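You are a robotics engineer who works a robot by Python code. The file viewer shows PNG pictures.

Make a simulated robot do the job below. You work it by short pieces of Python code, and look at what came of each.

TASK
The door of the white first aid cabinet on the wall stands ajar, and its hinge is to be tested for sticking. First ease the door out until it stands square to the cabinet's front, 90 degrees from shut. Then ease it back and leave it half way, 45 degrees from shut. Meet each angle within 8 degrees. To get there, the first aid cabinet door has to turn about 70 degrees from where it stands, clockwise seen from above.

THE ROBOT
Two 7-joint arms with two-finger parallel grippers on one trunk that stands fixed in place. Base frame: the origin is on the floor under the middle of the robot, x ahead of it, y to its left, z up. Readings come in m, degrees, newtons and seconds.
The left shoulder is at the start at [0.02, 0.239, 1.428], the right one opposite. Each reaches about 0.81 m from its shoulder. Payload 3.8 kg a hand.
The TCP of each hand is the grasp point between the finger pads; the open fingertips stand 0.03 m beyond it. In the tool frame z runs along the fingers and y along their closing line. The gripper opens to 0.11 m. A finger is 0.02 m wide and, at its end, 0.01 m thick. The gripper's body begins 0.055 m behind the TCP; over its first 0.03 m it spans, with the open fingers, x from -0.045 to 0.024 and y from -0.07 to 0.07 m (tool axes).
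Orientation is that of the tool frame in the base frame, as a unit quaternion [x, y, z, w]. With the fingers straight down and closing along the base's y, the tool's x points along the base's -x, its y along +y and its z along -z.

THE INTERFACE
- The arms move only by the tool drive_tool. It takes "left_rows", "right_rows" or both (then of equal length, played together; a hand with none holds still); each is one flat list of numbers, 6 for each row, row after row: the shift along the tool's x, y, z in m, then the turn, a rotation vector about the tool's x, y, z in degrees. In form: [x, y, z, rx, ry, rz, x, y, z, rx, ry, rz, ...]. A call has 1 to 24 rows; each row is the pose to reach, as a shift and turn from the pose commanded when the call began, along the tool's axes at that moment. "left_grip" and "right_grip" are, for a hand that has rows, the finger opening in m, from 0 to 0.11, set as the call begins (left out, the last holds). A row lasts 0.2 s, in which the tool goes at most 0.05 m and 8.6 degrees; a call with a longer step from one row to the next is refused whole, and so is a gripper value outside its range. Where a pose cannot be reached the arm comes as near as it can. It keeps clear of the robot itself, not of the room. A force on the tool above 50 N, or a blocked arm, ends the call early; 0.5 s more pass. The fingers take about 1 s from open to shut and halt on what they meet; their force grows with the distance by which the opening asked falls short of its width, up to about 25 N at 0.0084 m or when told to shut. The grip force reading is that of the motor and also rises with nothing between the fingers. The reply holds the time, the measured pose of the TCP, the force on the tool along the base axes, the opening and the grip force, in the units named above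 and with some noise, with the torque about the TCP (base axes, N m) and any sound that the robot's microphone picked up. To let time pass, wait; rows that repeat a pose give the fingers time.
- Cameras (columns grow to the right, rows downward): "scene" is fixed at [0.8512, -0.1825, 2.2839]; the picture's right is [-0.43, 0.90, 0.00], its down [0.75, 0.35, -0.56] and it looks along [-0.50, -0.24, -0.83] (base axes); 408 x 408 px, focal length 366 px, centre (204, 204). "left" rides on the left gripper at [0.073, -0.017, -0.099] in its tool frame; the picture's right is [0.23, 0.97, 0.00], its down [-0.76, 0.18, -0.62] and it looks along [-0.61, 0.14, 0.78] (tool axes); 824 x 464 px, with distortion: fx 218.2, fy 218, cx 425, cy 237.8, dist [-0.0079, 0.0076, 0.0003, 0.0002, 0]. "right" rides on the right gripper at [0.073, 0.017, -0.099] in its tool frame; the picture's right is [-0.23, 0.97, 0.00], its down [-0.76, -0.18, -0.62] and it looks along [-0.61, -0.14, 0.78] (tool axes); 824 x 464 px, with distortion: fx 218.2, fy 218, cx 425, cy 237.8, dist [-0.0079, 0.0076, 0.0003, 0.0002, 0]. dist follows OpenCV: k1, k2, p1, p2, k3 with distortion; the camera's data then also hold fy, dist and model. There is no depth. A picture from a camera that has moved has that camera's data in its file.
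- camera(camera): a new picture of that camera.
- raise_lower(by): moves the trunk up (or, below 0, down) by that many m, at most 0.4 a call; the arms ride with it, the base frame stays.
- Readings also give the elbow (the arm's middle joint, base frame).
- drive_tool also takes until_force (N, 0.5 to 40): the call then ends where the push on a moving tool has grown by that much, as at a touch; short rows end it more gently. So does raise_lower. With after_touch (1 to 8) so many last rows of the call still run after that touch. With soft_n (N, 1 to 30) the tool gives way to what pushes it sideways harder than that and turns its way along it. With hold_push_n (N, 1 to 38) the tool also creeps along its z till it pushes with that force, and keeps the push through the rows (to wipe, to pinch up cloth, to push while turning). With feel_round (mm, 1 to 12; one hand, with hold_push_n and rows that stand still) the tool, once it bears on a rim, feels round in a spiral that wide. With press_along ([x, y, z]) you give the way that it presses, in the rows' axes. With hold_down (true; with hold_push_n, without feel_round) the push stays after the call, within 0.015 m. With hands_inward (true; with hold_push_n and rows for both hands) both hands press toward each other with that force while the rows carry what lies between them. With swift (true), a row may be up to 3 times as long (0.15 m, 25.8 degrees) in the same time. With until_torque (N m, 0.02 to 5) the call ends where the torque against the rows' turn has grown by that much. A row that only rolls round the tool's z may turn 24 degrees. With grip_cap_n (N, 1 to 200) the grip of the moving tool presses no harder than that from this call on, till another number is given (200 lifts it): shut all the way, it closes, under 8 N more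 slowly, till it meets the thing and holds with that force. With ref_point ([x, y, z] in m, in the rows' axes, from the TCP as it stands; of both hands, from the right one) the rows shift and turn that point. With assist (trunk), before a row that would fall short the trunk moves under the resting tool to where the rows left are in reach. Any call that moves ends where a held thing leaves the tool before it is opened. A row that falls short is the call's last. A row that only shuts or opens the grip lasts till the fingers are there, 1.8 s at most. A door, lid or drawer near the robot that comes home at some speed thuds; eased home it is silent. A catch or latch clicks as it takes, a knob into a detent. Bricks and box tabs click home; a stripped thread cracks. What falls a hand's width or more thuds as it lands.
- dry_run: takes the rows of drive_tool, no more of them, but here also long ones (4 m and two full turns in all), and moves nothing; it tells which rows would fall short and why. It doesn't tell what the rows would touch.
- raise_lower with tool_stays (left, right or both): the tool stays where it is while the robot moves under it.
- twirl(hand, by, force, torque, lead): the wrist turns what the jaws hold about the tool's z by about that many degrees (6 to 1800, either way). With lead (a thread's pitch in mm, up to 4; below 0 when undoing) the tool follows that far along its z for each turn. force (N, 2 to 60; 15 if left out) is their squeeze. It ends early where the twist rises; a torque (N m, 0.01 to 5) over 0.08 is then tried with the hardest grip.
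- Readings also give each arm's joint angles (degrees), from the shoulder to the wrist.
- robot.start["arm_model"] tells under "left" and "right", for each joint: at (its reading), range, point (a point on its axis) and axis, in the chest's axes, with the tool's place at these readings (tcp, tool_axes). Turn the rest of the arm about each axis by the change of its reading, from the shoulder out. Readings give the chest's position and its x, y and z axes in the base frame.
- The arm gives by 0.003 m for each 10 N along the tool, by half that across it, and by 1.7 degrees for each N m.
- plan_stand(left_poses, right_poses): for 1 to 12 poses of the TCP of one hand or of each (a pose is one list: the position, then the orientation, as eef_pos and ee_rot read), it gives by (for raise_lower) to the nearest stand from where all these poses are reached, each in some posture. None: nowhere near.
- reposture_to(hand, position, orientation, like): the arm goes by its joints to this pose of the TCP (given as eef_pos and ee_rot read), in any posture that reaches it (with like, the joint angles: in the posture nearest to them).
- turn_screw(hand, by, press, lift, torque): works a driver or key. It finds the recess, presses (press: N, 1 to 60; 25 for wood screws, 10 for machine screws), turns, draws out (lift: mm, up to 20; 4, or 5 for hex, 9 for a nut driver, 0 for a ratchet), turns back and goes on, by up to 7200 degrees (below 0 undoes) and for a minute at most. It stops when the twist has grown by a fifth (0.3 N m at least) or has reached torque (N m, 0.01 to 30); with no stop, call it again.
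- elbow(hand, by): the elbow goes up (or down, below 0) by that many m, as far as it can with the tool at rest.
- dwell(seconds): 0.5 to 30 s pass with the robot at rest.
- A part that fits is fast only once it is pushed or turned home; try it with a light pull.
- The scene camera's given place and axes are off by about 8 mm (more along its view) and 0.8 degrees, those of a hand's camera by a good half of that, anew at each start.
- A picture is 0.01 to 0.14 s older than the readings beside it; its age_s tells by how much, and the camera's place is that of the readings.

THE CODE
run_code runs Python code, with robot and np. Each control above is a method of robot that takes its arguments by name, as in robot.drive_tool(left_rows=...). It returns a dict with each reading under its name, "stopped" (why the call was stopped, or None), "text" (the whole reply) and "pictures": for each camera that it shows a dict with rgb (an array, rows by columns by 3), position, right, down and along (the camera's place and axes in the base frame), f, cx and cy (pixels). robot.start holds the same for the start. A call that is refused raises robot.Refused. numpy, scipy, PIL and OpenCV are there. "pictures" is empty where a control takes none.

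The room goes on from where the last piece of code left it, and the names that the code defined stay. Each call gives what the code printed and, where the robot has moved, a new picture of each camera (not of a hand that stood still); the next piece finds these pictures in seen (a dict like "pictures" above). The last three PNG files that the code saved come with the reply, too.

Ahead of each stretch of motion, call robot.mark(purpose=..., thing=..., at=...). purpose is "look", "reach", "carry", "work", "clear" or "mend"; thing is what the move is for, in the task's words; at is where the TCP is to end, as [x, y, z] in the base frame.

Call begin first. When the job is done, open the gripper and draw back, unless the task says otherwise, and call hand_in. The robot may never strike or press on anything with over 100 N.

Request:
begin()

```text
The code runs in /workdir/runs/start0.
t: 0.0
left_eef_pos: [0.2876, -0.0499, 1.6247]
left_ee_rot: [0.0, 1.0, -0.001, 0.0]
left_wrist_force: [0.4, 0.2, 0.1]
left_torque: [-0.02, 0.02, 0.0]
left_gripper_width: 0.1101
left_grip_force: 0.1
left_joint angles: [138.3, -0.6, -78.6, 66.2, -45.9, 114.4, -98.0]
left_elbow: [0.2309, 0.2058, 1.6746]
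right_eef_pos: [0.2299, -0.2741, 1.6588]
right_ee_rot: [0.001, 1.0, 0.0, 0.0]
right_wrist_force: [0.2, -0.9, -0.8]
right_torque: [-0.02, 0.0, 0.03]
right_gripper_width: 0.11
right_grip_force: 0.0
right_joint angles: [5.9, 143.0, 40.0, 92.7, -25.7, 115.2, -143.3]
right_elbow: [0.0145, -0.4179, 1.6987]
trunk travel left (down, up): [-0.525, 0.045]
chest position: [-0.0008, 0.0006, 1.429]
chest axes: [[1.0, 0.0, 0.0], [0.0, 1.0, 0.0], [0.0, 0.0, 1.0]]
at 0 s; pictures: scene, right, left
```

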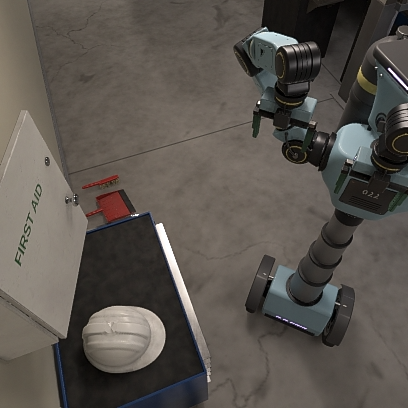

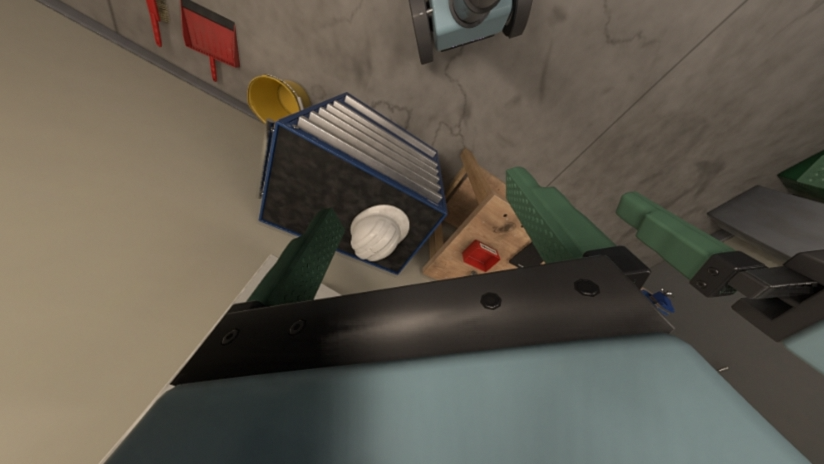

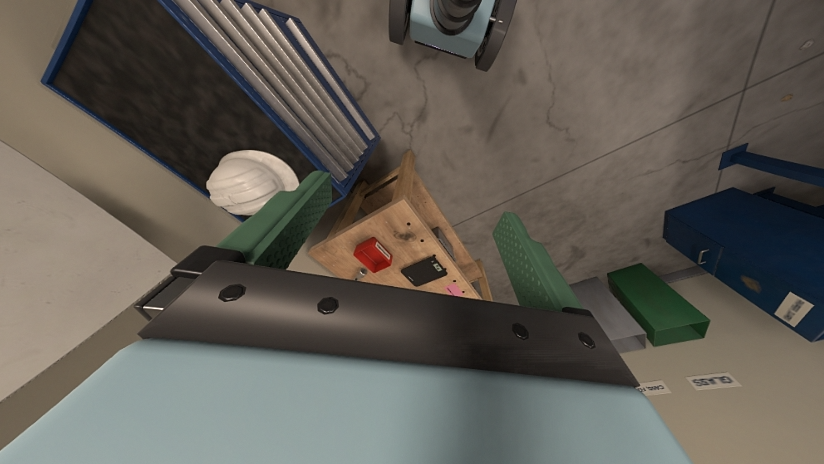

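```python
from PIL import Image
import json
st=robot.start
print(st.keys())
for k,p in st['pictures'].items():
    print(k,{a:(np.round(b,4).tolist() if a!='rgb' and not isinstance(b,str) else '') for a,b in p.items()})
print(st['arm_model'])
im=Image.fromarray(st['pictures']['scene']['rgb'])
im.resize((1224,1224),Image.LANCZOS).save('s.png')
im.crop((0,90,130,380)).resize((130*5,290*5),Image.BICUBIC).save('s2.png')
```

```text
dict_keys(['stopped', 'text', 't', 'left_eef_pos', 'left_ee_rot', 'left_wrist_force', 'left_torque', 'left_gripper_width', 'left_grip_force', 'left_joint angles', 'left_elbow', 'right_eef_pos', 'right_ee_rot', 'right_wrist_force', 'right_torque', 'right_gripper_width', 'right_grip_force', 'right_joint angles', 'right_elbow', 'trunk travel left (down, up)', 'chest position', 'chest axes', 'pictures', 'arm_model'])
scene {'position': [0.8512, -0.1825, 2.2839], 'right': [-0.4265, 0.9045, 0.0], 'down': [0.7514, 0.3544, -0.5566], 'along': [-0.5034, -0.2374, -0.8308], 'f': 365.7, 'cx': 204.0, 'cy': 204.0, 'age_s': 0.04, 'rgb': ''}
right {'position': [0.1575, -0.2565, 1.7573], 'right': [0.2283, 0.9736, 0.001], 'down': [0.7616, -0.1791, 0.6227], 'along': [0.6065, -0.1414, -0.7825], 'f': 218.2, 'cx': 425.0, 'cy': 237.8, 'fy': 218.0, 'dist': [-0.0079, 0.0076, 0.0003, 0.0002, 0.0], 'model': '', 'age_s': 0.045, 'rgb': ''}
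left {'position': [0.2147, -0.0677, 1.7231], 'right': [-0.2287, 0.9735, -0.0001], 'down': [0.7614, 0.179, 0.6232], 'along': [0.6067, 0.1424, -0.7821], 'f': 218.2, 'cx': 425.0, 'cy': 237.8, 'fy': 218.0, 'dist': [-0.0079, 0.0076, 0.0003, 0.0002, 0.0], 'model': '', 'age_s': 0.04, 'rgb': ''}
{'left': {'at': [138.28, -0.62, -78.6, 66.17, -45.95, 114.42, -97.98], 'range': [[-66.0, 170.0], [-23.0, 147.0], [-147.0, 147.0], [2.0, 144.0], [-164.0, 164.0], [-115.0, 115.0], [-172.0, 172.0]], 'point': [[0.02, 0.1698, 0.0], [0.02, 0.2388, 0.0], [0.0844, 0.2378, 0.0722], [0.2299, 0.2063, 0.2443], [0.2619, 0.1319, 0.3025], [0.2877, -0.0504, 0.3864], [0.2877, -0.0505, 0.3314]], 'axis': [[0.0, -1.0, 0.0], [-0.7465, 0.0, 0.6654], [-0.6654, 0.0108, -0.7464], [0.7303, -0.1977, -0.6539], [-0.1274, 0.901, -0.4147], [0.9902, 0.14, 0.0001], [-0.0003, 0.0014, 1.0]], 'slides': [False, False, False, False, False, False, False], 'tcp': [0.2878, -0.0507, 0.1964], 'tool_axes': [[-1.0, -0.0012, -0.0003], [-0.0012, 1.0, -0.0014], [0.0003, -0.0014, -1.0]]}, 'right': {'at': [5.89, 143.03, 40.0, 92.71, -25.69, 115.16, -143.27], 'range': [[-66.0, 170.0], [-23.0, 147.0], [-147.0, 147.0], [2.0, 144.0], [-164.0, 164.0], [-115.0, 115.0], [-172.0, 172.0]], 'point': [[0.02, -0.1698, 0.0], [0.02, -0.2388, 0.0], [0.0121, -0.297, 0.0769], [0.0149, -0.4175, 0.2699], [0.0826, -0.383, 0.3345], [0.2294, -0.2735, 0.4206], [0.2294, -0.2735, 0.3656]], 'axis': [[0.0, -1.0, 0.0], [-0.9947, 0.0, -0.1027], [-0.082, -0.6014, 0.7947], [-0.6867, 0.612, 0.3923], [0.7254, 0.5414, 0.4251], [-0.5981, 0.8014, -0.0001], [0.0, -0.0001, -1.0]], 'slides': [False, False, False, False, False, False, False], 'tcp': [0.2294, -0.2735, 0.2306], 'tool_axes': [[-1.0, -0.0001, 0.0], [-0.0001, 1.0, -0.0001], [0.0, -0.0001, -1.0]]}}
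at 0 s; pictures: s.png, s2.png
```

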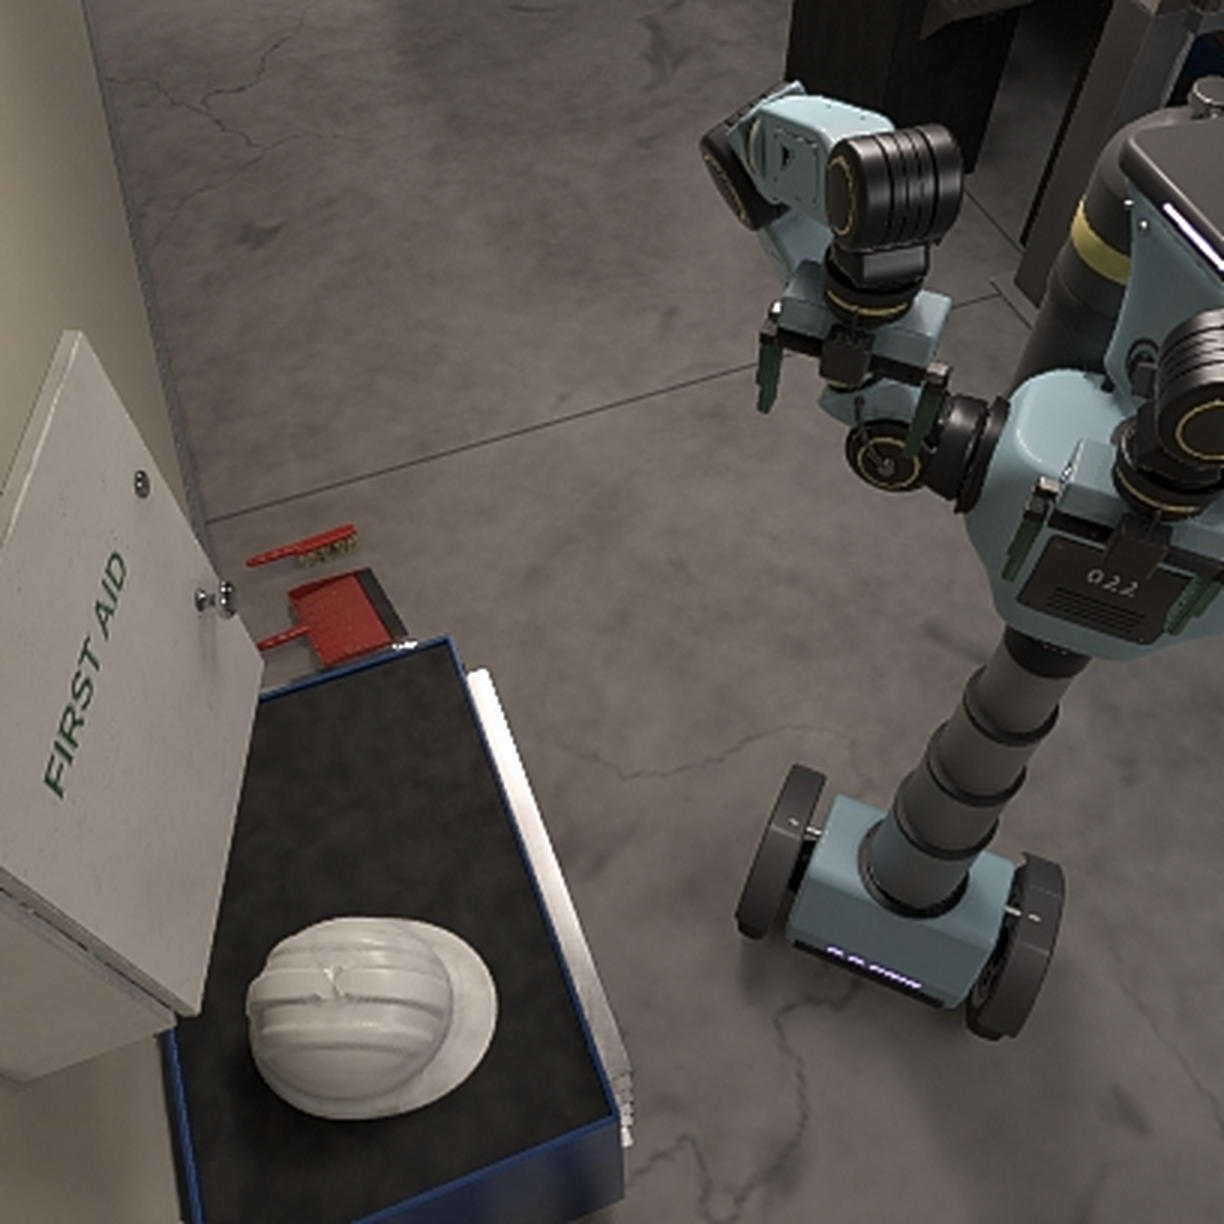

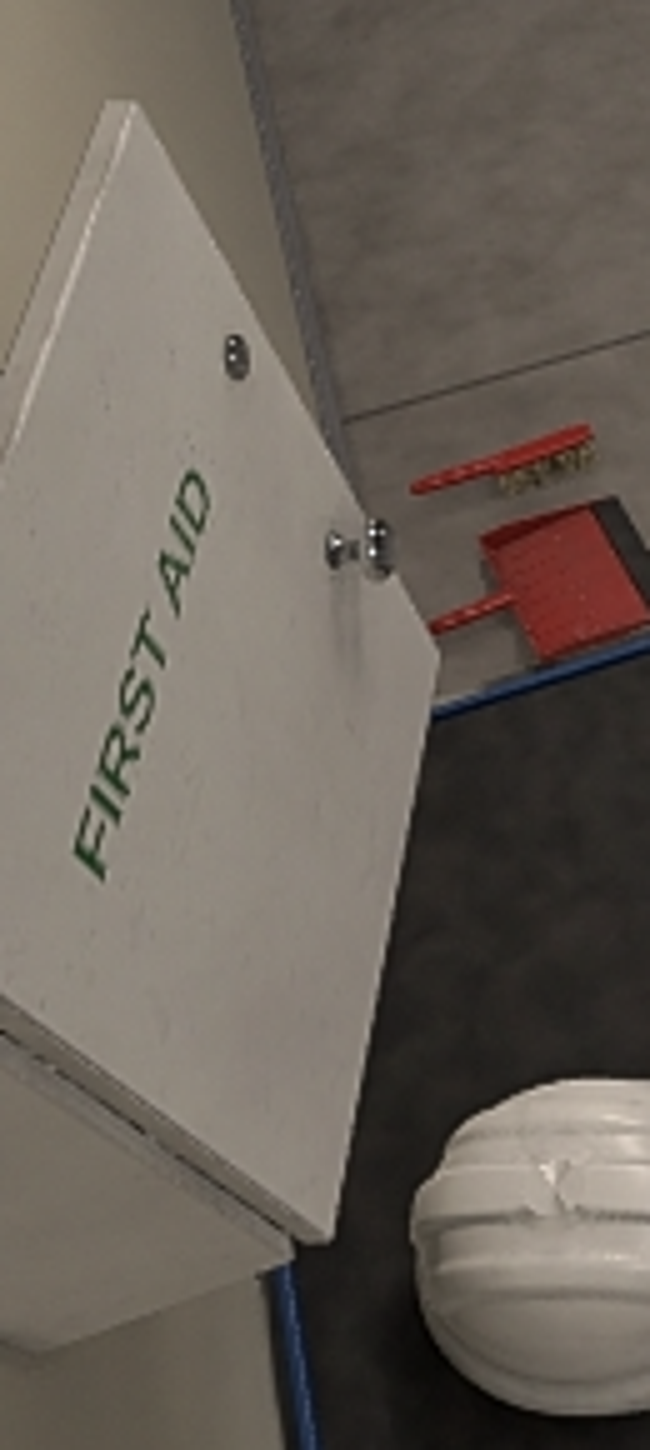

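```python
import cv2
def ray(p,u,v):
    if 'dist' in p:
        K=np.array([[p['f'],0,p['cx']],[0,p['fy'],p['cy']],[0,0,1]])
        x,y=cv2.undistortPoints(np.array([[[u,v]]],float),K,np.array(p['dist'],float))[0,0]
    else:
        x,y=(u-p['cx'])/p['f'],(v-p['cy'])/p['f']
    d=np.array(p['along'])+x*np.array(p['right'])+y*np.array(p['down'])
    return np.array(p['position']),d/np.linalg.norm(d)
def onz(p,u,v,z):
    o,d=ray(p,u,v); return o+d*(z-o[2])/d[2]
def proj(p,X):
    X=np.array(X,float)-np.array(p['position'])
    c=np.array([X@np.array(p['right']),X@np.array(p['down']),X@np.array(p['along'])])
    x,y=c[0]/c[2],c[1]/c[2]
    if 'dist' in p:
        k1,k2,p1,p2,k3=p['dist']; r2=x*x+y*y
        s=1+k1*r2+k2*r2*r2+k3*r2**3
        x,y=x*s+2*p1*x*y+p2*(r2+2*x*x), y*s+p1*(r2+2*y*y)+2*p2*x*y
        return np.array([p['cx']+p['f']*x,p['cy']+p['fy']*y])
    return np.array([p['cx']+p['f']*x,p['cy']+p['f']*y])
def tri(rs):
    A=np.zeros((3,3));b=np.zeros(3)
    for o,d in rs:
        M=np.eye(3)-np.outer(d,d);A+=M;b+=M@o
    X=np.linalg.solve(A,b)
    return X,[float(np.linalg.norm(np.cross(X-o,d))) for o,d in rs]
P0=st['pictures']; S=P0['scene'];R0=P0['right'];L0=P0['left']
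np.set_printoptions(precision=4,suppress=True)
a=onz(S,90/3,0,0);b=onz(S,210/3,520/3,0);print('wall',a,b,np.degrees(np.arctan2(*(b-a)[[1,0]])))
for z in (0.7,0.8,0.9):
    a=onz(S,447/3,637/3,z);b=onz(S,617/3,1117/3,z);c=onz(S,260/3,697/3,z);print('chest',a,b,np.degrees(np.arctan2(*(b-a)[[1,0]])),np.degrees(np.arctan2(*(c-a)[[1,0]])))
for n,(u,v) in dict(topfree=(133/5,90+101/5),botfree=(440/5,90+655/5),bothinge=(333/5,90+1240/5),knob=(380/5,90+549/5),knobbase=(335/5,90+550/5),lock=(236/5,90+357/5)).items():
    print(n,ray(S,u,v)[1],[onz(S,u,v,z) for z in (1.3,1.5,1.7)])
Image.fromarray(R0['rgb']).crop((80,200,400,464)).resize((1280,1056),Image.BICUBIC).save('r.png')
Image.fromarray(L0['rgb']).crop((0,100,320,464)).resize((960,1092),Image.BICUBIC).save('l.png')
```

```text
wall [-2.3076 -3.9814  0.    ] [-0.3434 -1.9259  0.    ] 46.301527788249494
chest [ 0.0585 -0.8686  0.7   ] [ 0.6188 -0.2847  0.7   ] 46.17881262680553 -43.30409372261705
chest [ 0.1086 -0.8253  0.8   ] [ 0.6335 -0.2783  0.8   ] 46.17881262680554 -43.30409372261705
chest [ 0.1586 -0.7819  0.9   ] [ 0.6482 -0.2718  0.9   ] 46.17881262680552 -43.304093722617026
topfree [-0.4289 -0.6725 -0.6032] [array([ 0.1516, -1.2794,  1.3   ]), array([ 0.2938, -1.0564,  1.5   ]), array([ 0.436 , -0.8335,  1.7   ])]
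botfree [-0.3173 -0.4836 -0.8158] [array([ 0.4685, -0.7658,  1.3   ]), array([ 0.5463, -0.6472,  1.5   ]), array([ 0.6241, -0.5286,  1.7   ])]
bothinge [-0.0601 -0.3961 -0.9162] [array([ 0.7867, -0.6079,  1.3   ]), array([ 0.7998, -0.5214,  1.5   ]), array([ 0.8129, -0.435 ,  1.7   ])]
knob [-0.3424 -0.5267 -0.7781] [array([ 0.4183, -0.8485,  1.3   ]), array([ 0.5063, -0.7131,  1.5   ]), array([ 0.5943, -0.5778,  1.7   ])]
knobbase [-0.3295 -0.5432 -0.7722] [array([ 0.4314, -0.8746,  1.3   ]), array([ 0.5168, -0.7339,  1.5   ]), array([ 0.6021, -0.5932,  1.7   ])]
lock [-0.3729 -0.6091 -0.7   ] [array([ 0.327 , -1.0386,  1.3   ]), array([ 0.4336, -0.8646,  1.5   ]), array([ 0.5401, -0.6906,  1.7   ])]
at 0 s; pictures: r.png, l.png
```

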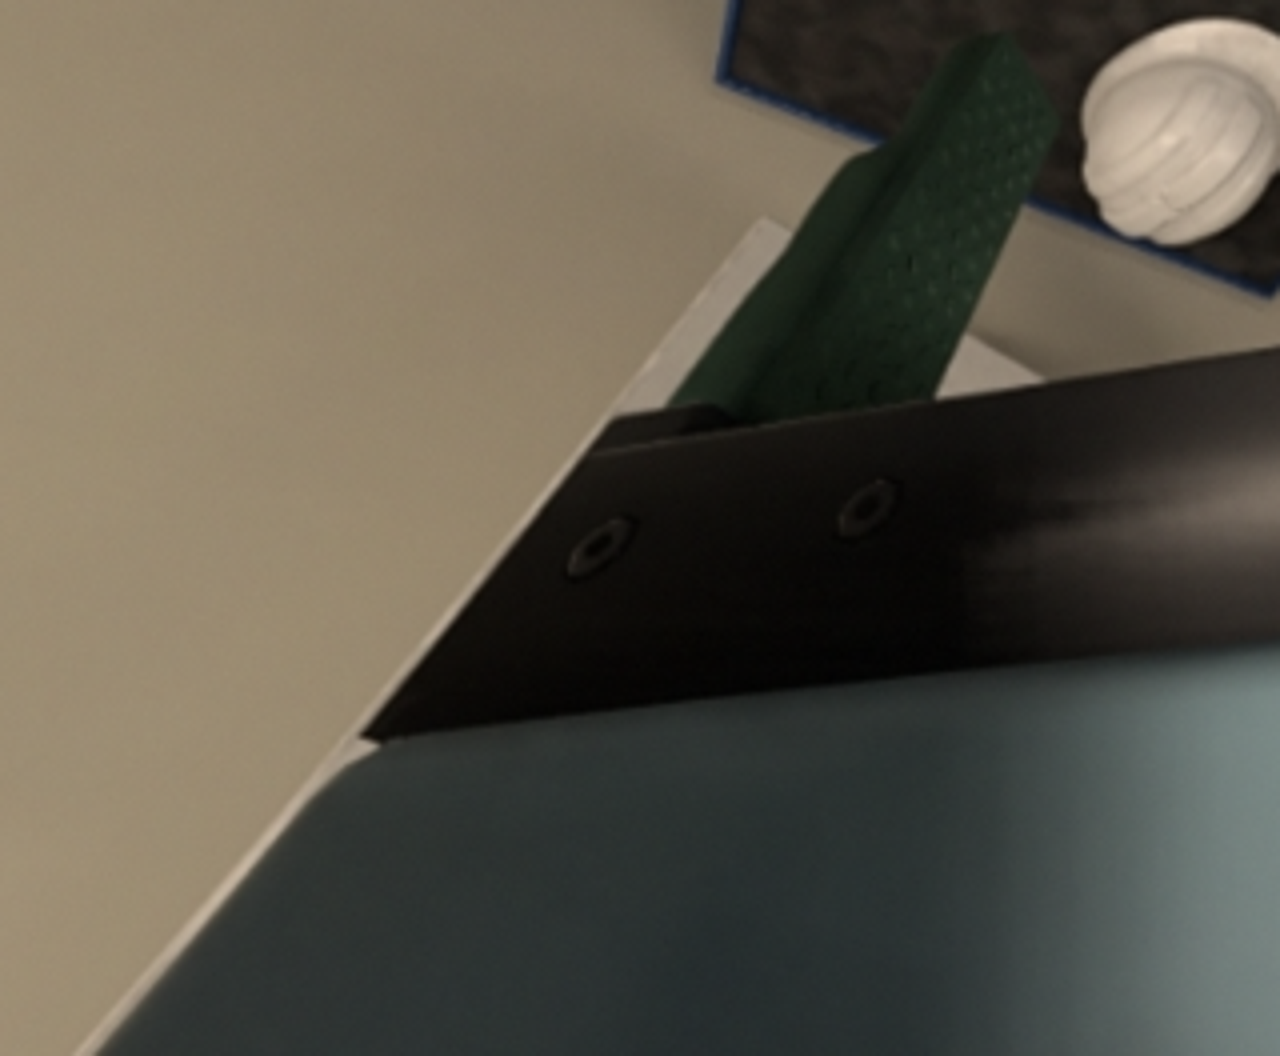

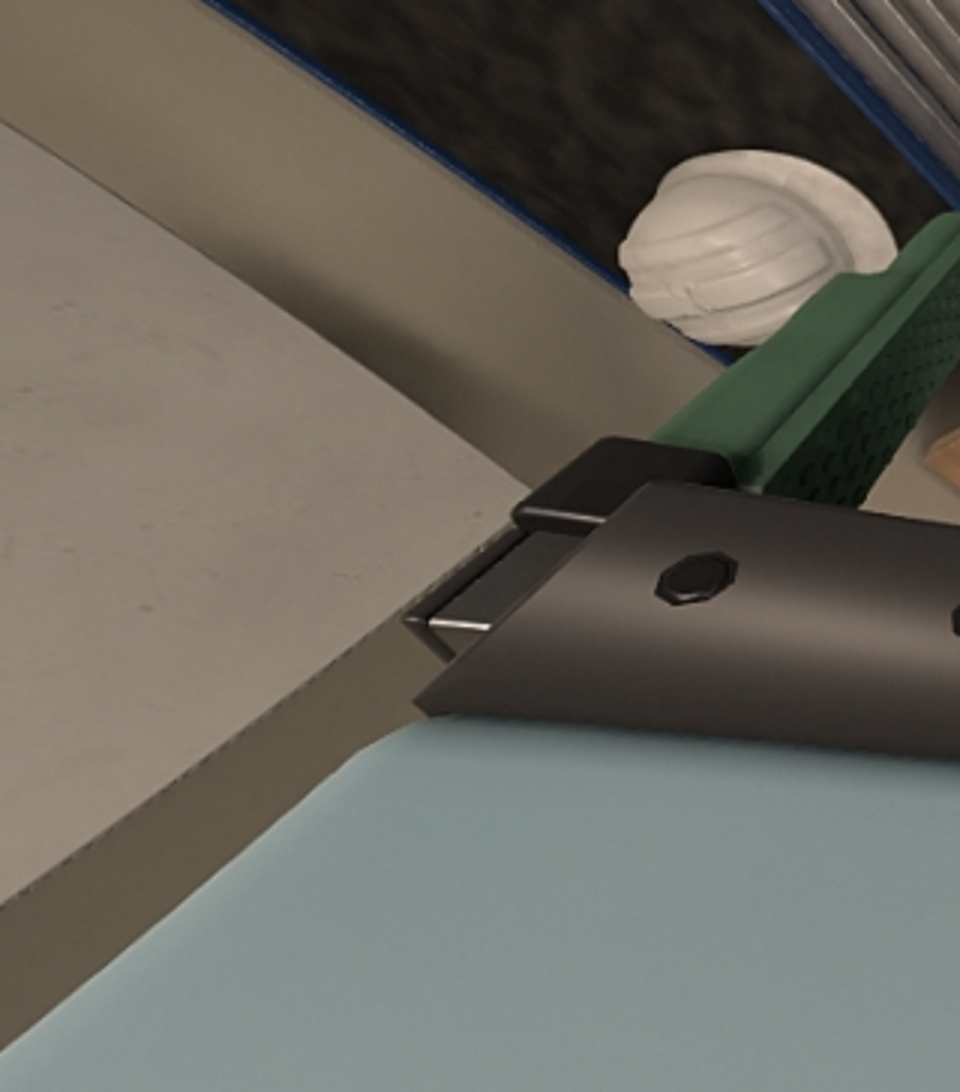

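```python
bf,e=tri([ray(S,440/5,90+655/5),ray(R0,80+765/4,200+217/4)]);print('botfree',bf,e)
z=bf[2]
bh=onz(S,333/5,90+1240/5,z);print('bothinge',bh)
print('door dir',np.degrees(np.arctan2(*(bf-bh)[[1,0]])),np.linalg.norm(bf-bh))
# check with left cam
print(proj(L0,bh),proj(L0,bf),proj(R0,bh))
for uv in [(0,100+122/3),(531/3,100+490/3)]: print('L bottom edge',onz(L0,*uv,z))
print('R bottom edge',onz(R0,80+1040/4,200+378/4,z))
d=(bf-bh)/np.linalg.norm(bf-bh); n=np.array([d[1],-d[0],0]);print(n)
def onplane(p,u,v,X,n):
    o,dd=ray(p,u,v);return o+dd*((X-o)@n)/(dd@n)
for nme,(u,v) in dict(topfree=(133/5,90+101/5),knobbase=(335/5,90+550/5),lock=(236/5,90+357/5),hingeedge=(0,90+995/5)).items():
    print(nme,onplane(S,u,v,bf,n))
kb=onplane(S,335/5,90+550/5,bf,n)
print('knob head',onplane(S,380/5,90+549/5,kb,d), onz(S,380/5,90+549/5,kb[2]))
print('cab side bottom',onz(S,295/5,90+1255/5,z),onz(S,38/5,90+1355/5,z))
```

```text
botfree [ 0.4671 -0.7687  1.3038] [0.004908304016357108, 0.004908304016357297]
bothinge [ 0.787  -0.6062  1.3038]
door dir -153.07022649201113 0.35878201108344937
[185.8838 266.3341] [-36.8049 116.6912] [370.3081 309.7423]
L bottom edge [ 0.4984 -0.7561  1.3038]
L bottom edge [ 0.779  -0.6239  1.3038]
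R bottom edge [ 0.6804 -0.6714  1.3038]
[-0.4529  0.8916  0.    ]
topfree [ 0.4822 -0.7611  1.765 ]
knobbase [ 0.5084 -0.7478  1.4803]
lock [ 0.5037 -0.7502  1.6315]
hingeedge [ 0.7933 -0.603   1.6717]
knob head [ 0.4976 -0.7265  1.4802] [ 0.4976 -0.7265  1.4803]
cab side bottom [ 0.8014 -0.6194  1.3038] [ 0.8954 -0.7057  1.3038]
at 0 s; pictures: none, as the robot has not moved
```

```python
from scipy.spatial.transform import Rotation as Rot, Slerp
from scipy.optimize import least_squares
AM=st['arm_model']
def fk(q,side='right',chest=np.array([0,0,1.429])):
    m=AM[side];R=np.eye(3);t=np.zeros(3);pts=[]
    for i in range(7):
        p=np.array(m['point'][i]);a=np.array(m['axis'][i]);a=a/np.linalg.norm(a)
        pts.append(R@p+t+chest)
        Ri=Rot.from_rotvec(a*np.radians(q[i]-m['at'][i])).as_matrix()
        t=t+R@(p-Ri@p);R=R@Ri
    return R@np.array(m['tcp'])+t+chest,R@np.array(m['tool_axes']).T,pts
rng=np.array(AM['right']['range'])
def ik(p,R,q0,w=1e-4):
    def f(q):
        pp,RR,_=fk(q);return np.r_[pp-p,0.2*Rot.from_matrix(RR@R.T).as_rotvec(),w*np.radians(q-q0)]
    r=least_squares(f,np.clip(q0,rng[:,0]+.1,rng[:,1]-.1),bounds=(rng[:,0],rng[:,1]))
    return r.x,np.linalg.norm(r.fun[:6])
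def toolR(phi,cam=1,pitch=0):
    f=np.radians(phi);z=np.array([np.cos(f),np.sin(f),0]);x=cam*np.array([-np.sin(f),np.cos(f),0])
    return np.c_[x,np.cross(z,x),z]
H=np.array([0.795,-0.615,0]);K0=np.array([0.4976,-0.7265,1.48])
def swing(X,deg,H=None):
    H=globals()['H'] if H is None else H
    return Rot.from_euler('z',-deg,degrees=True).apply(X-H)+H
q0=np.array(st['right_joint angles'])
def rows_to(cur_p,cur_R,poses):
    out=[]
    for p,R in poses:
        out+=list(cur_R.T@(p-cur_p))+list(np.degrees(Rot.from_matrix(cur_R.T@R).as_rotvec()))
    return [float(v) for v in out]
p_s=np.array(st['right_eef_pos']);R_s=Rot.from_quat(st['right_ee_rot']).as_matrix()
for cam in (1,-1):
  for al in (45,55):
    phi=-63+al
    R=toolR(phi,cam);pg=K0-0.016*R[:,2];pp=pg-0.09*R[:,2]
    poses=[(pp,R),(pg,R)]+[(swing(pg,a),toolR(phi-a,cam)) for a in (18,35,53,70,48,25)]
    r=robot.dry_run(right_rows=rows_to(p_s,R_s,poses))
    print(cam,al,r['text'])
    q=q0
    for p,R in poses:
        q,e=ik(p,R,q);print('   ',np.round(q),round(e,4),fk(q)[2][3])
```

```text
1 45 right hand would fall short: row 3, 4, 5, 6, 7, 8 (row 3: joint 5 at its end (1 is at the shoulder); short by 0.016 m and 3.0 degrees; another posture of the arm reaches the last pose; with assist the robot looks for a place from which the rows are in reach)
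    [  96.  111.  -85.  100. -123.   13.  -58.] 0.0 [-0.0652 -0.5511  1.4227]
    [  94.   94.  -84.   81. -114.   10.  -68.] 0.0 [ 0.024  -0.5625  1.4323]
    [ 167.  101. -147.  111. -164.   55.  -29.] 0.0088 [ 0.0336 -0.5582  1.3778]
    [ 146.   68. -147.  118. -164.   92.   11.] 0.0017 [ 0.1165 -0.531   1.5295]
    [ 127.   40. -133.  100. -145.  114.   22.] 0.0 [ 0.2394 -0.4307  1.5699]
    [ 116.   12. -138.   59. -126.  115.   20.] 0.0 [ 0.3163 -0.2873  1.5502]
    [ 138.   42. -147.  108. -143.  105.   28.] 0.0 [ 0.2069 -0.4406  1.5997]
    [ 159.   87. -147.  115. -164.   71.  -11.] 0.0182 [ 0.0551 -0.5599  1.4508]
1 55 right hand would fall short: row 4, 5, 6, 7, 8 (row 4: joint 5 at its end (1 is at the shoulder); short by 0.072 m and 14.0 degrees; another posture of the arm reaches the last pose; with assist the robot looks for a place from which the rows are in reach)
    [  -8.   62.   57.   88.  -93.   47. -116.] 0.0 [ 0.0185 -0.5356  1.2998]
    [  19.   69.   25.   72.  -90.   38. -122.] 0.0 [ 0.0798 -0.5438  1.3385]
    [  23.   45.   32.  109. -153.   59.  -83.] 0.0 [ 0.1289 -0.4761  1.2376]
    [ 152.   76. -147.  120. -164.   81.    2.] 0.0129 [ 0.0849 -0.5479  1.4998]
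    [ 131.   46. -135.  108. -150.  107.   21.] 0.0 [ 0.2151 -0.4551  1.5703]
    [ 117.   21. -129.   73. -137.  115.   19.] 0.0 [ 0.3039 -0.332   1.5536]
    [ 136.   54. -138.  114. -156.  102.   18.] 0.0 [ 0.1808 -0.4867  1.5614]
    [ 166.  100. -147.  116. -164.   57.  -27.] 0.0087 [ 0.0338 -0.5588  1.3822]
-1 45 right hand would fall short: row 1, 2, 3, 4, 6, 7, 8 (row 1: joint 6, 7 at its end (1 is at the shoulder); short by 0.304 m and 69.0 degrees; another posture of the arm reaches the last pose; with assist the robot looks for a place from which the rows are in reach)
    [  45.  119.  -53.   99. -164.    4. -172.] 0.0291 [-0.0616 -0.5328  1.5371]
    [  11.  109.  -22.   79. -164.    1. -172.] 0.0251 [ 0.0295 -0.5468  1.5284]
    [  16.  110.  -19.  110. -164.   49. -172.] 0.0163 [ 0.0186 -0.5446  1.5354]
    [ -21.  131.    8.  118. -154.   84. -149.] 0.0 [ 0.1219 -0.4812  1.6179]
    [ -46.  146.   35.  100. -135.  108. -151.] 0.0 [ 0.2361 -0.4048  1.6038]
    [ -66.  147.   63.   83. -150.  115. -167.] 0.0649 [ 0.2855 -0.3923  1.5326]
    [ -58.  127.   58.  108. -159.  114. -168.] 0.0 [ 0.2118 -0.4797  1.529 ]
    [ -10.  140.  -17.  116. -164.   60. -133.] 0.0054 [ 0.0903 -0.4522  1.6621]
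-1 55 right hand would fall short: row 1, 2, 3, 4, 5, 6, 8 (row 1: joint 6, 7 at its end (1 is at the shoulder); short by 0.328 m and 75.0 degrees; another posture of the arm reaches the last pose; with assist the robot looks for a place from which the rows are in reach)
    [  43.  117.  -54.   87. -164.  -16. -172.] 0.0328 [-0.0523 -0.5374  1.531 ]
    [   6.  108.  -19.   70. -164.  -17. -172.] 0.0276 [ 0.0383 -0.5485  1.5214]
    [  25.  112.  -29.  108. -164.   33. -172.] 0.0212 [-0.0022 -0.5428  1.538 ]
    [ -12.  125.    1.  121. -163.   74. -152.] 0.0 [ 0.0865 -0.5037  1.6028]
    [ -39.  145.   28.  108. -139.   99. -147.] 0.0 [ 0.2111 -0.4135  1.6234]
    [ -66.  147.   63.   86. -152.  115. -167.] 0.0366 [ 0.2855 -0.3922  1.5327]
    [ -46.  125.   44.  114. -157.  103. -164.] 0.0 [ 0.1813 -0.4906  1.5531]
    [  16.  110.  -18.  116. -164.   52. -172.] 0.016 [ 0.0185 -0.5446  1.5353]
at 0 s; pictures: scene
```

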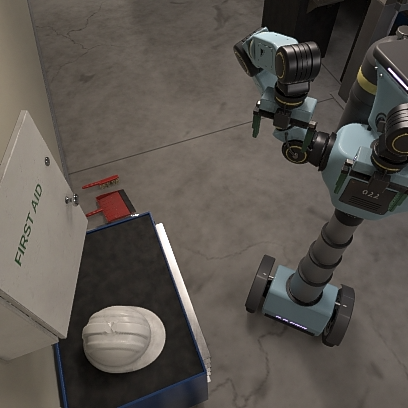

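```python
def ik_sw(p,R,q0,sw):
    # sw: elbow swivel, 0=down, + = outward (to the right)
    def f(q):
        pp,RR,pts=fk(q);s,e,w=pts[1],pts[3],pts[5]
        a=(w-s)/np.linalg.norm(w-s);dn=np.array([0,0,-1.])+a*a[2];dn/=np.linalg.norm(dn);out=np.cross(a,np.array([0,0,1.]));out/=np.linalg.norm(out)
        ang=np.arctan2((e-s)@out,(e-s)@dn)
        return np.r_[pp-p,0.2*Rot.from_matrix(RR@R.T).as_rotvec(),0.1*np.angle(np.exp(1j*(ang-np.radians(sw))))]
    r=least_squares(f,q0,x_scale=30)
    q=(r.x+180)%360-180
    return q,np.linalg.norm(r.fun)
def margin(q): return np.min(np.minimum(q-rng[:,0],rng[:,1]-q))
for cam in (1,-1):
  for al in (55,):
   for sw in (-20,0,20,45,70):
    for seed in ([20,40,30,80,-100,50,-100],[20,40,30,80,80,-50,80]):
      phi=-63+al;R=toolR(phi,cam);pg=K0-0.016*R[:,2];pp=pg-0.09*R[:,2]
      poses=[(pp,R),(pg,R)]+[(swing(pg,a),toolR(phi-a,cam)) for a in (25,50,70)]
      q=np.array(seed,float);o=[]
      for p,R in poses:
        q,e=ik_sw(p,R,q,sw);o.append((q,e))
      print(cam,al,sw,'margins',[round(margin(q)) for q,e in o],'err',round(max(e for q,e in o),4))
      if min(margin(q) for q,e in o)>-3:
        for q,e in o: print('      ',np.round(q))
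```

```text
1 55 -20 margins [31, 32, -12, 12, 5] err 0.0
1 55 -20 margins [31, 42, 27, 12, 5] err 0.0
       [ 43.  41.  59.  88.  53. -84.  49.]
       [ 54.  41.  48.  72.  48. -73.  42.]
       [ 45.  12.  40. 117.   4. -71.  69.]
       [ 47. -11.  17. 112. -60. -61.  99.]
       [  61.  -18.   13.   74. -103.  -74.  137.]
1 55 0 margins [43, 42, -9, 28, 17] err 0.0
1 55 0 margins [43, 52, 27, 28, 17] err 0.0
       [ 28.  48.  55.  88.  65. -72.  56.]
       [ 43.  49.  39.  72.  61. -63.  50.]
       [ 35.  26.  32. 117.   7. -70.  87.]
       [ 44.   5.   5. 112. -54. -76. 109.]
       [ 60.  -6.  -4.  74. -87. -87. 136.]
1 55 20 margins [54, 48, -6, 26, 16] err 0.0
1 55 20 margins [56, 64, 27, 26, 16] err 0.0
       [ 10.  56.  54.  88.  77. -58.  61.]
       [ 32.  58.  31.  72.  74. -51.  56.]
       [ 26.  40.  25. 117.  10. -67. 106.]
       [ 44.  21.  -7. 112. -45. -89. 120.]
       [ 62.   5. -20.  74. -71. -99. 138.]
1 55 45 margins [47, 50, -4, 13, 3] err 0.0
1 55 45 margins [47, 70, 27, 13, 3] err 0.0
       [-19.  65.  61.  88.  93. -40.  64.]
       [ 17.  71.  24.  72.  92. -36.  58.]
       [ 14.  59.  20. 117.  12. -63. 130.]
       [  51.   40.  -26.  112.  -30. -102.  137.]
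       [  70.   17.  -42.   74.  -49. -112.  146.]
1 55 70 margins [3, 42, -5, -4, -6] err 0.0
1 55 70 margins [3, 44, 17, 5, -6] err 0.0
-1 55 -20 margins [31, 32, -12, 12, 5] err 0.0
-1 55 -20 margins [31, 34, 27, 12, 5] err 0.0
       [  43.   41.   59.   88.   53.  -84. -131.]
       [  54.   41.   48.   72.   48.  -73. -138.]
       [  45.   12.   40.  117.    4.  -71. -111.]
       [ 47. -11.  17. 112. -60. -61. -81.]
       [  61.  -18.   13.   74. -103.  -74.  -43.]
-1 55 0 margins [43, 45, -9, 28, 17] err 0.0
-1 55 0 margins [43, 42, 27, 28, 17] err 0.0
       [  28.   48.   55.   88.   65.  -72. -124.]
       [  43.   49.   39.   72.   61.  -63. -130.]
       [ 35.  26.  32. 117.   7. -70. -93.]
       [ 44.   5.   5. 112. -54. -76. -71.]
       [ 60.  -6.  -4.  74. -87. -87. -44.]
-1 55 20 margins [56, 58, -6, 26, 16] err 0.0
-1 55 20 margins [53, 48, 27, 26, 16] err 0.0
       [  10.   56.   54.   88.   77.  -58. -119.]
       [  32.   58.   31.   72.   74.  -51. -124.]
       [ 26.  40.  25. 117.  10. -67. -74.]
       [ 44.  21.  -7. 112. -45. -89. -60.]
       [ 62.   5. -20.  74. -71. -99. -42.]
-1 55 45 margins [47, 70, -4, 13, 3] err 0.0
-1 55 45 margins [47, 50, 27, 13, 3] err 0.0
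       [ -19.   65.   61.   88.   93.  -40. -116.]
       [  17.   71.   24.   72.   92.  -36. -122.]
       [ 14.  59.  20. 117.  12. -63. -50.]
       [  51.   40.  -26.  112.  -30. -102.  -43.]
       [  70.   17.  -42.   74.  -49. -112.  -34.]
-1 55 70 margins [3, 53, -5, -4, -6] err 0.0
-1 55 70 margins [3, 41, 27, -44, -32] err 0.0
at 0 s; pictures: none, as the robot has not moved
```

```python
al=55;cam=-1
Rg=toolR(-63+al,cam);pg=K0-0.016*Rg[:,2];pp=pg-0.10*Rg[:,2]
qp,e=ik_sw(pp,Rg,np.array([10,56,54,88,77,-58,-119.]),15);print(qp,e,pp)
for t in np.linspace(0,1,11):
    p,R,pts=fk(q0+(qp-q0)*t);tip=p+0.03*R[:,2]
    lin=p_s+(pp-p_s)*np.clip((p-p_s)@(pp-p_s)/np.sum((pp-p_s)**2),0,1)
    print(round(t,1),'tip',tip,'door n',round((tip-bf)@n,3),'along',round((tip-bf)@d,3),'off line',round(np.linalg.norm(p-lin),3),'elbow',pts[3])
```

```text
[  12.499    53.8683   56.3286   89.9071   74.4406  -62.5728 -119.1351] 5.846317281906878e-12 [ 0.3827 -0.7104  1.48  ]
0.0 tip [ 0.2293 -0.2737  1.6297] door n 0.549 along -0.012 off line 0.001 elbow [ 0.0149 -0.4176  1.6988]
0.1 tip [ 0.2523 -0.229   1.6552] door n 0.578 along -0.053 off line 0.042 elbow [ 0.0147 -0.4567  1.6684]
0.2 tip [ 0.2616 -0.2074  1.7219] door n 0.594 along -0.071 off line 0.093 elbow [ 0.0159 -0.4907  1.6324]
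0.3 tip [ 0.2612 -0.232   1.8087] door n 0.572 along -0.06 off line 0.153 elbow [ 0.0186 -0.5187  1.5917]
0.4 tip [ 0.2588 -0.3093  1.8851] door n 0.504 along -0.022 off line 0.223 elbow [ 0.0228 -0.5401  1.5473]
0.5 tip [ 0.263 -0.427  1.923] door n 0.397 along 0.027 off line 0.287 elbow [ 0.0284 -0.5545  1.5003]
0.6 tip [ 0.2798 -0.5582  1.9057] door n 0.273 along 0.072 off line 0.314 elbow [ 0.0354 -0.5614  1.4518]
0.7 tip [ 0.3102 -0.6714  1.8334] door n 0.158 along 0.096 off line 0.29 elbow [ 0.0436 -0.5606  1.403 ]
0.8 tip [ 0.3493 -0.7405  1.7219] door n 0.078 along 0.092 off line 0.218 elbow [ 0.0527 -0.5523  1.3551]
0.9 tip [ 0.3872 -0.7535  1.596 ] door n 0.05 along 0.064 off line 0.114 elbow [ 0.0626 -0.5365  1.3092]
1.0 tip [ 0.4124 -0.7145  1.48  ] door n 0.073 along 0.024 off line 0.0 elbow [ 0.0729 -0.5137  1.2664]
at 0 s; pictures: none, as the robot has not moved
```

```python
def campose(p,R):
    return dict(position=p+R@np.array([0.073,0.017,-0.099]),right=R@np.array([-0.228,0.9736,0]),down=R@np.array([-0.7616,-0.179,-0.6227]),along=R@np.array([-0.6065,-0.1414,0.7825]),f=218.2,fy=218,cx=425,cy=237.8,dist=R0['dist'])
for dn,dz,sw in [(0.08,0.06,15),(0.08,0.06,35),(0.1,0.05,25)]:
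  pp=pg+dn*n-dz*Rg[:,2]
  qp,e=ik_sw(pp,Rg,np.array([10,56,54,88,77,-58,-119.]),sw);print(np.round(qp),e,pp)
  c=campose(pp,Rg);print('knob px',proj(c,K0),'corners',proj(c,bf),proj(c,bh),proj(c,bf+[0,0,.46]))
  for t in np.linspace(0.1,1,10):
    p,R,pts=fk(q0+(qp-q0)*t);tip=p+0.03*R[:,2]
    lin=p_s+(pp-p_s)*np.clip((p-p_s)@(pp-p_s)/np.sum((pp-p_s)**2),0,1)
    print('  ',round(t,1),'tip',tip,'door n',round((tip-bf)@n,3),'along',round((tip-bf)@d,3),'off line',round(np.linalg.norm(p-lin),3))
```

```text
[  11.   48.   55.  106.   66.  -64. -108.] 2.9819005425811157e-07 [ 0.3861 -0.6446  1.48  ]
knob px [407.0207  81.9481] corners [ 758.5626 -172.6501] [515.8884 140.4617] [ 21.9192 107.2375]
   0.1 tip [ 0.2526 -0.2304  1.646 ] door n 0.577 along -0.053 off line 0.038
   0.2 tip [ 0.263  -0.2055  1.7015] door n 0.595 along -0.073 off line 0.079
   0.3 tip [ 0.2652 -0.221   1.7779] door n 0.58 along -0.068 off line 0.127
   0.4 tip [ 0.2666 -0.2842  1.8482] door n 0.523 along -0.041 off line 0.184
   0.5 tip [ 0.2748 -0.3853  1.8863] door n 0.429 along -0.002 off line 0.243
   0.6 tip [ 0.2943 -0.5011  1.8757] door n 0.317 along 0.033 off line 0.274
   0.7 tip [ 0.3252 -0.6036  1.8141] door n 0.212 along 0.052 off line 0.26
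   0.8 tip [ 0.3621 -0.6684  1.7135] door n 0.137 along 0.048 off line 0.202
   0.9 tip [ 0.3957 -0.683   1.5948] door n 0.109 along 0.025 off line 0.109
   1.0 tip [ 0.4158 -0.6488  1.48  ] door n 0.13 along -0.009 off line 0.0
[ -10.   56.   59.  106.   74.  -49. -101.] 3.3031387884580394e-07 [ 0.3861 -0.6446  1.48  ]
knob px [407.0207  81.9481] corners [ 758.5626 -172.6501] [515.8884 140.4617] [ 21.9192 107.2375]
   0.1 tip [ 0.253  -0.2278  1.6369] door n 0.579 along -0.054 off line 0.04
   0.2 tip [ 0.2671 -0.1976  1.6798] door n 0.6 along -0.08 off line 0.074
   0.3 tip [ 0.2785 -0.2024  1.7444] door n 0.59 along -0.088 off line 0.11
   0.4 tip [ 0.294  -0.2501  1.8081] door n 0.541 along -0.081 off line 0.153
   0.5 tip [ 0.3169 -0.3347  1.8475] door n 0.455 along -0.063 off line 0.203
   0.6 tip [ 0.3463 -0.4389  1.8456] door n 0.349 along -0.042 off line 0.234
   0.7 tip [ 0.3775 -0.5398  1.7969] door n 0.245 along -0.024 off line 0.227
   0.8 tip [ 0.4039 -0.6158  1.7082] door n 0.165 along -0.013 off line 0.18
   0.9 tip [ 0.4184 -0.6533  1.5958] door n 0.125 along -0.009 off line 0.099
   1.0 tip [ 0.4158 -0.6488  1.48  ] door n 0.13 along -0.009 off line 0.0
[   1.   51.   56.  109.   68.  -57. -101.] 6.864824911965056e-07 [ 0.387  -0.6282  1.48  ]
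knob px [401.3344  56.8484] corners [ 807.6166 -281.2239] [515.8516 132.1619] [-15.7591  77.4802]
   0.1 tip [ 0.253  -0.2297  1.6394] door n 0.577 along -0.053 off line 0.038
   0.2 tip [ 0.2658 -0.2016  1.686 ] door n 0.597 along -0.077 off line 0.073
   0.3 tip [ 0.2735 -0.2097  1.7539] door n 0.586 along -0.081 off line 0.112
   0.4 tip [ 0.2828 -0.2615  1.8196] door n 0.536 along -0.065 off line 0.159
   0.5 tip [ 0.2989 -0.3501  1.8587] door n 0.449 along -0.04 off line 0.212
   0.6 tip [ 0.3234 -0.4563  1.8543] door n 0.344 along -0.013 off line 0.243
   0.7 tip [ 0.3541 -0.5552  1.802 ] door n 0.242 along 0.004 off line 0.235
   0.8 tip [ 0.3849 -0.6246  1.71  ] door n 0.166 along 0.008 off line 0.186
   0.9 tip [ 0.4083 -0.6508  1.5958] door n 0.132 along -0.001 off line 0.103
   1.0 tip [ 0.4167 -0.6323  1.48  ] door n 0.144 along -0.017 off line 0.0
at 0 s; pictures: none, as the robot has not moved
```

```python
pp=pg+0.08*n-0.06*Rg[:,2]
qp,e=ik_sw(pp,Rg,np.array([10,56,54,88,77,-58,-119.]),28)
robot.mark(purpose="reach",thing="knob of the first aid cabinet door",at=pp.tolist())
try:
    r=robot.reposture_to(hand="right",position=pp.tolist(),orientation=Rot.from_matrix(Rg).as_quat().tolist(),like=qp.tolist())
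    print(r['text'])
except robot.Refused as ex: print('refused',ex)
```

```text
t: 3.7
left_eef_pos: [0.2875, -0.0498, 1.6248]
left_ee_rot: [0.0, 1.0, -0.001, 0.0]
left_wrist_force: [0.7, 0.1, -0.2]
left_torque: [0.02, -0.02, 0.0]
left_gripper_width: 0.1101
left_grip_force: 0.1
left_joint angles: [138.2, -0.6, -78.6, 66.3, -46.0, 114.3, -97.9]
left_elbow: [0.2306, 0.2064, 1.6761]
right_eef_pos: [0.3857, -0.6457, 1.4796]
right_ee_rot: [-0.465, 0.535, -0.532, 0.465]
right_wrist_force: [0.7, 0.1, -1.6]
right_torque: [0.0, -0.03, 0.0]
right_gripper_width: 0.11
right_grip_force: 0.0
right_joint angles: [67.3, 117.4, -69.1, 105.6, 55.4, 3.1, -45.2]
right_elbow: [-0.0915, -0.5363, 1.4837]
trunk travel left (down, up): [-0.525, 0.045]
chest position: [0.001, -0.0004, 1.4288]
chest axes: [[1.0, 0.0, 0.0], [0.0, 1.0, -0.0001], [0.0, 0.0001, 1.0]]
at 4 s; pictures: scene, right
```

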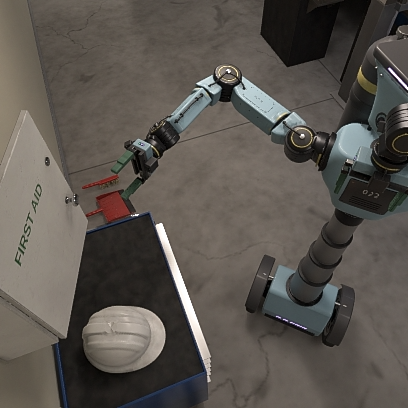

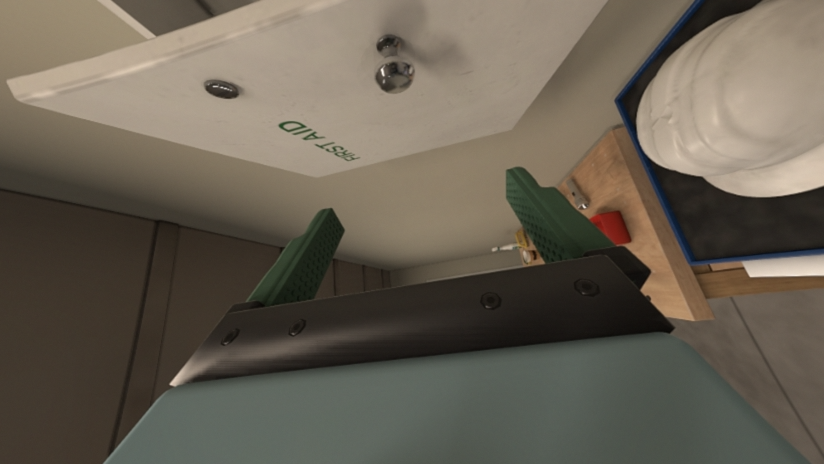

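```python
R1=seen['right'];S1=seen['scene']
print({k:v for k,v in R1.items() if k!='rgb'})
im=Image.fromarray(R1['rgb'])
im.crop((350,15,450,115)).resize((1000,1000),Image.BICUBIC).save('a.png')
im.crop((0,0,340,200)).resize((1360,800),Image.BICUBIC).save('b.png')
Image.fromarray(S['rgb']).crop((40,150,100,225)).resize((900,1125),Image.BICUBIC).save('c.png')
```

```text
{'position': array([ 0.2791, -0.7043,  1.4633]), 'right': array([ 0.0303,  0.2301, -0.9727]), 'down': array([-0.5122,  0.8393,  0.1827]), 'along': array([0.8583, 0.4927, 0.1432]), 'f': 218.2, 'cx': 425.0, 'cy': 237.8, 'fy': 218.0, 'dist': array([-0.0079,  0.0076,  0.0003,  0.0002,  0.    ]), 'model': 'radial', 'age_s': 0.044}
at 4 s; pictures: a.png, b.png, c.png
```

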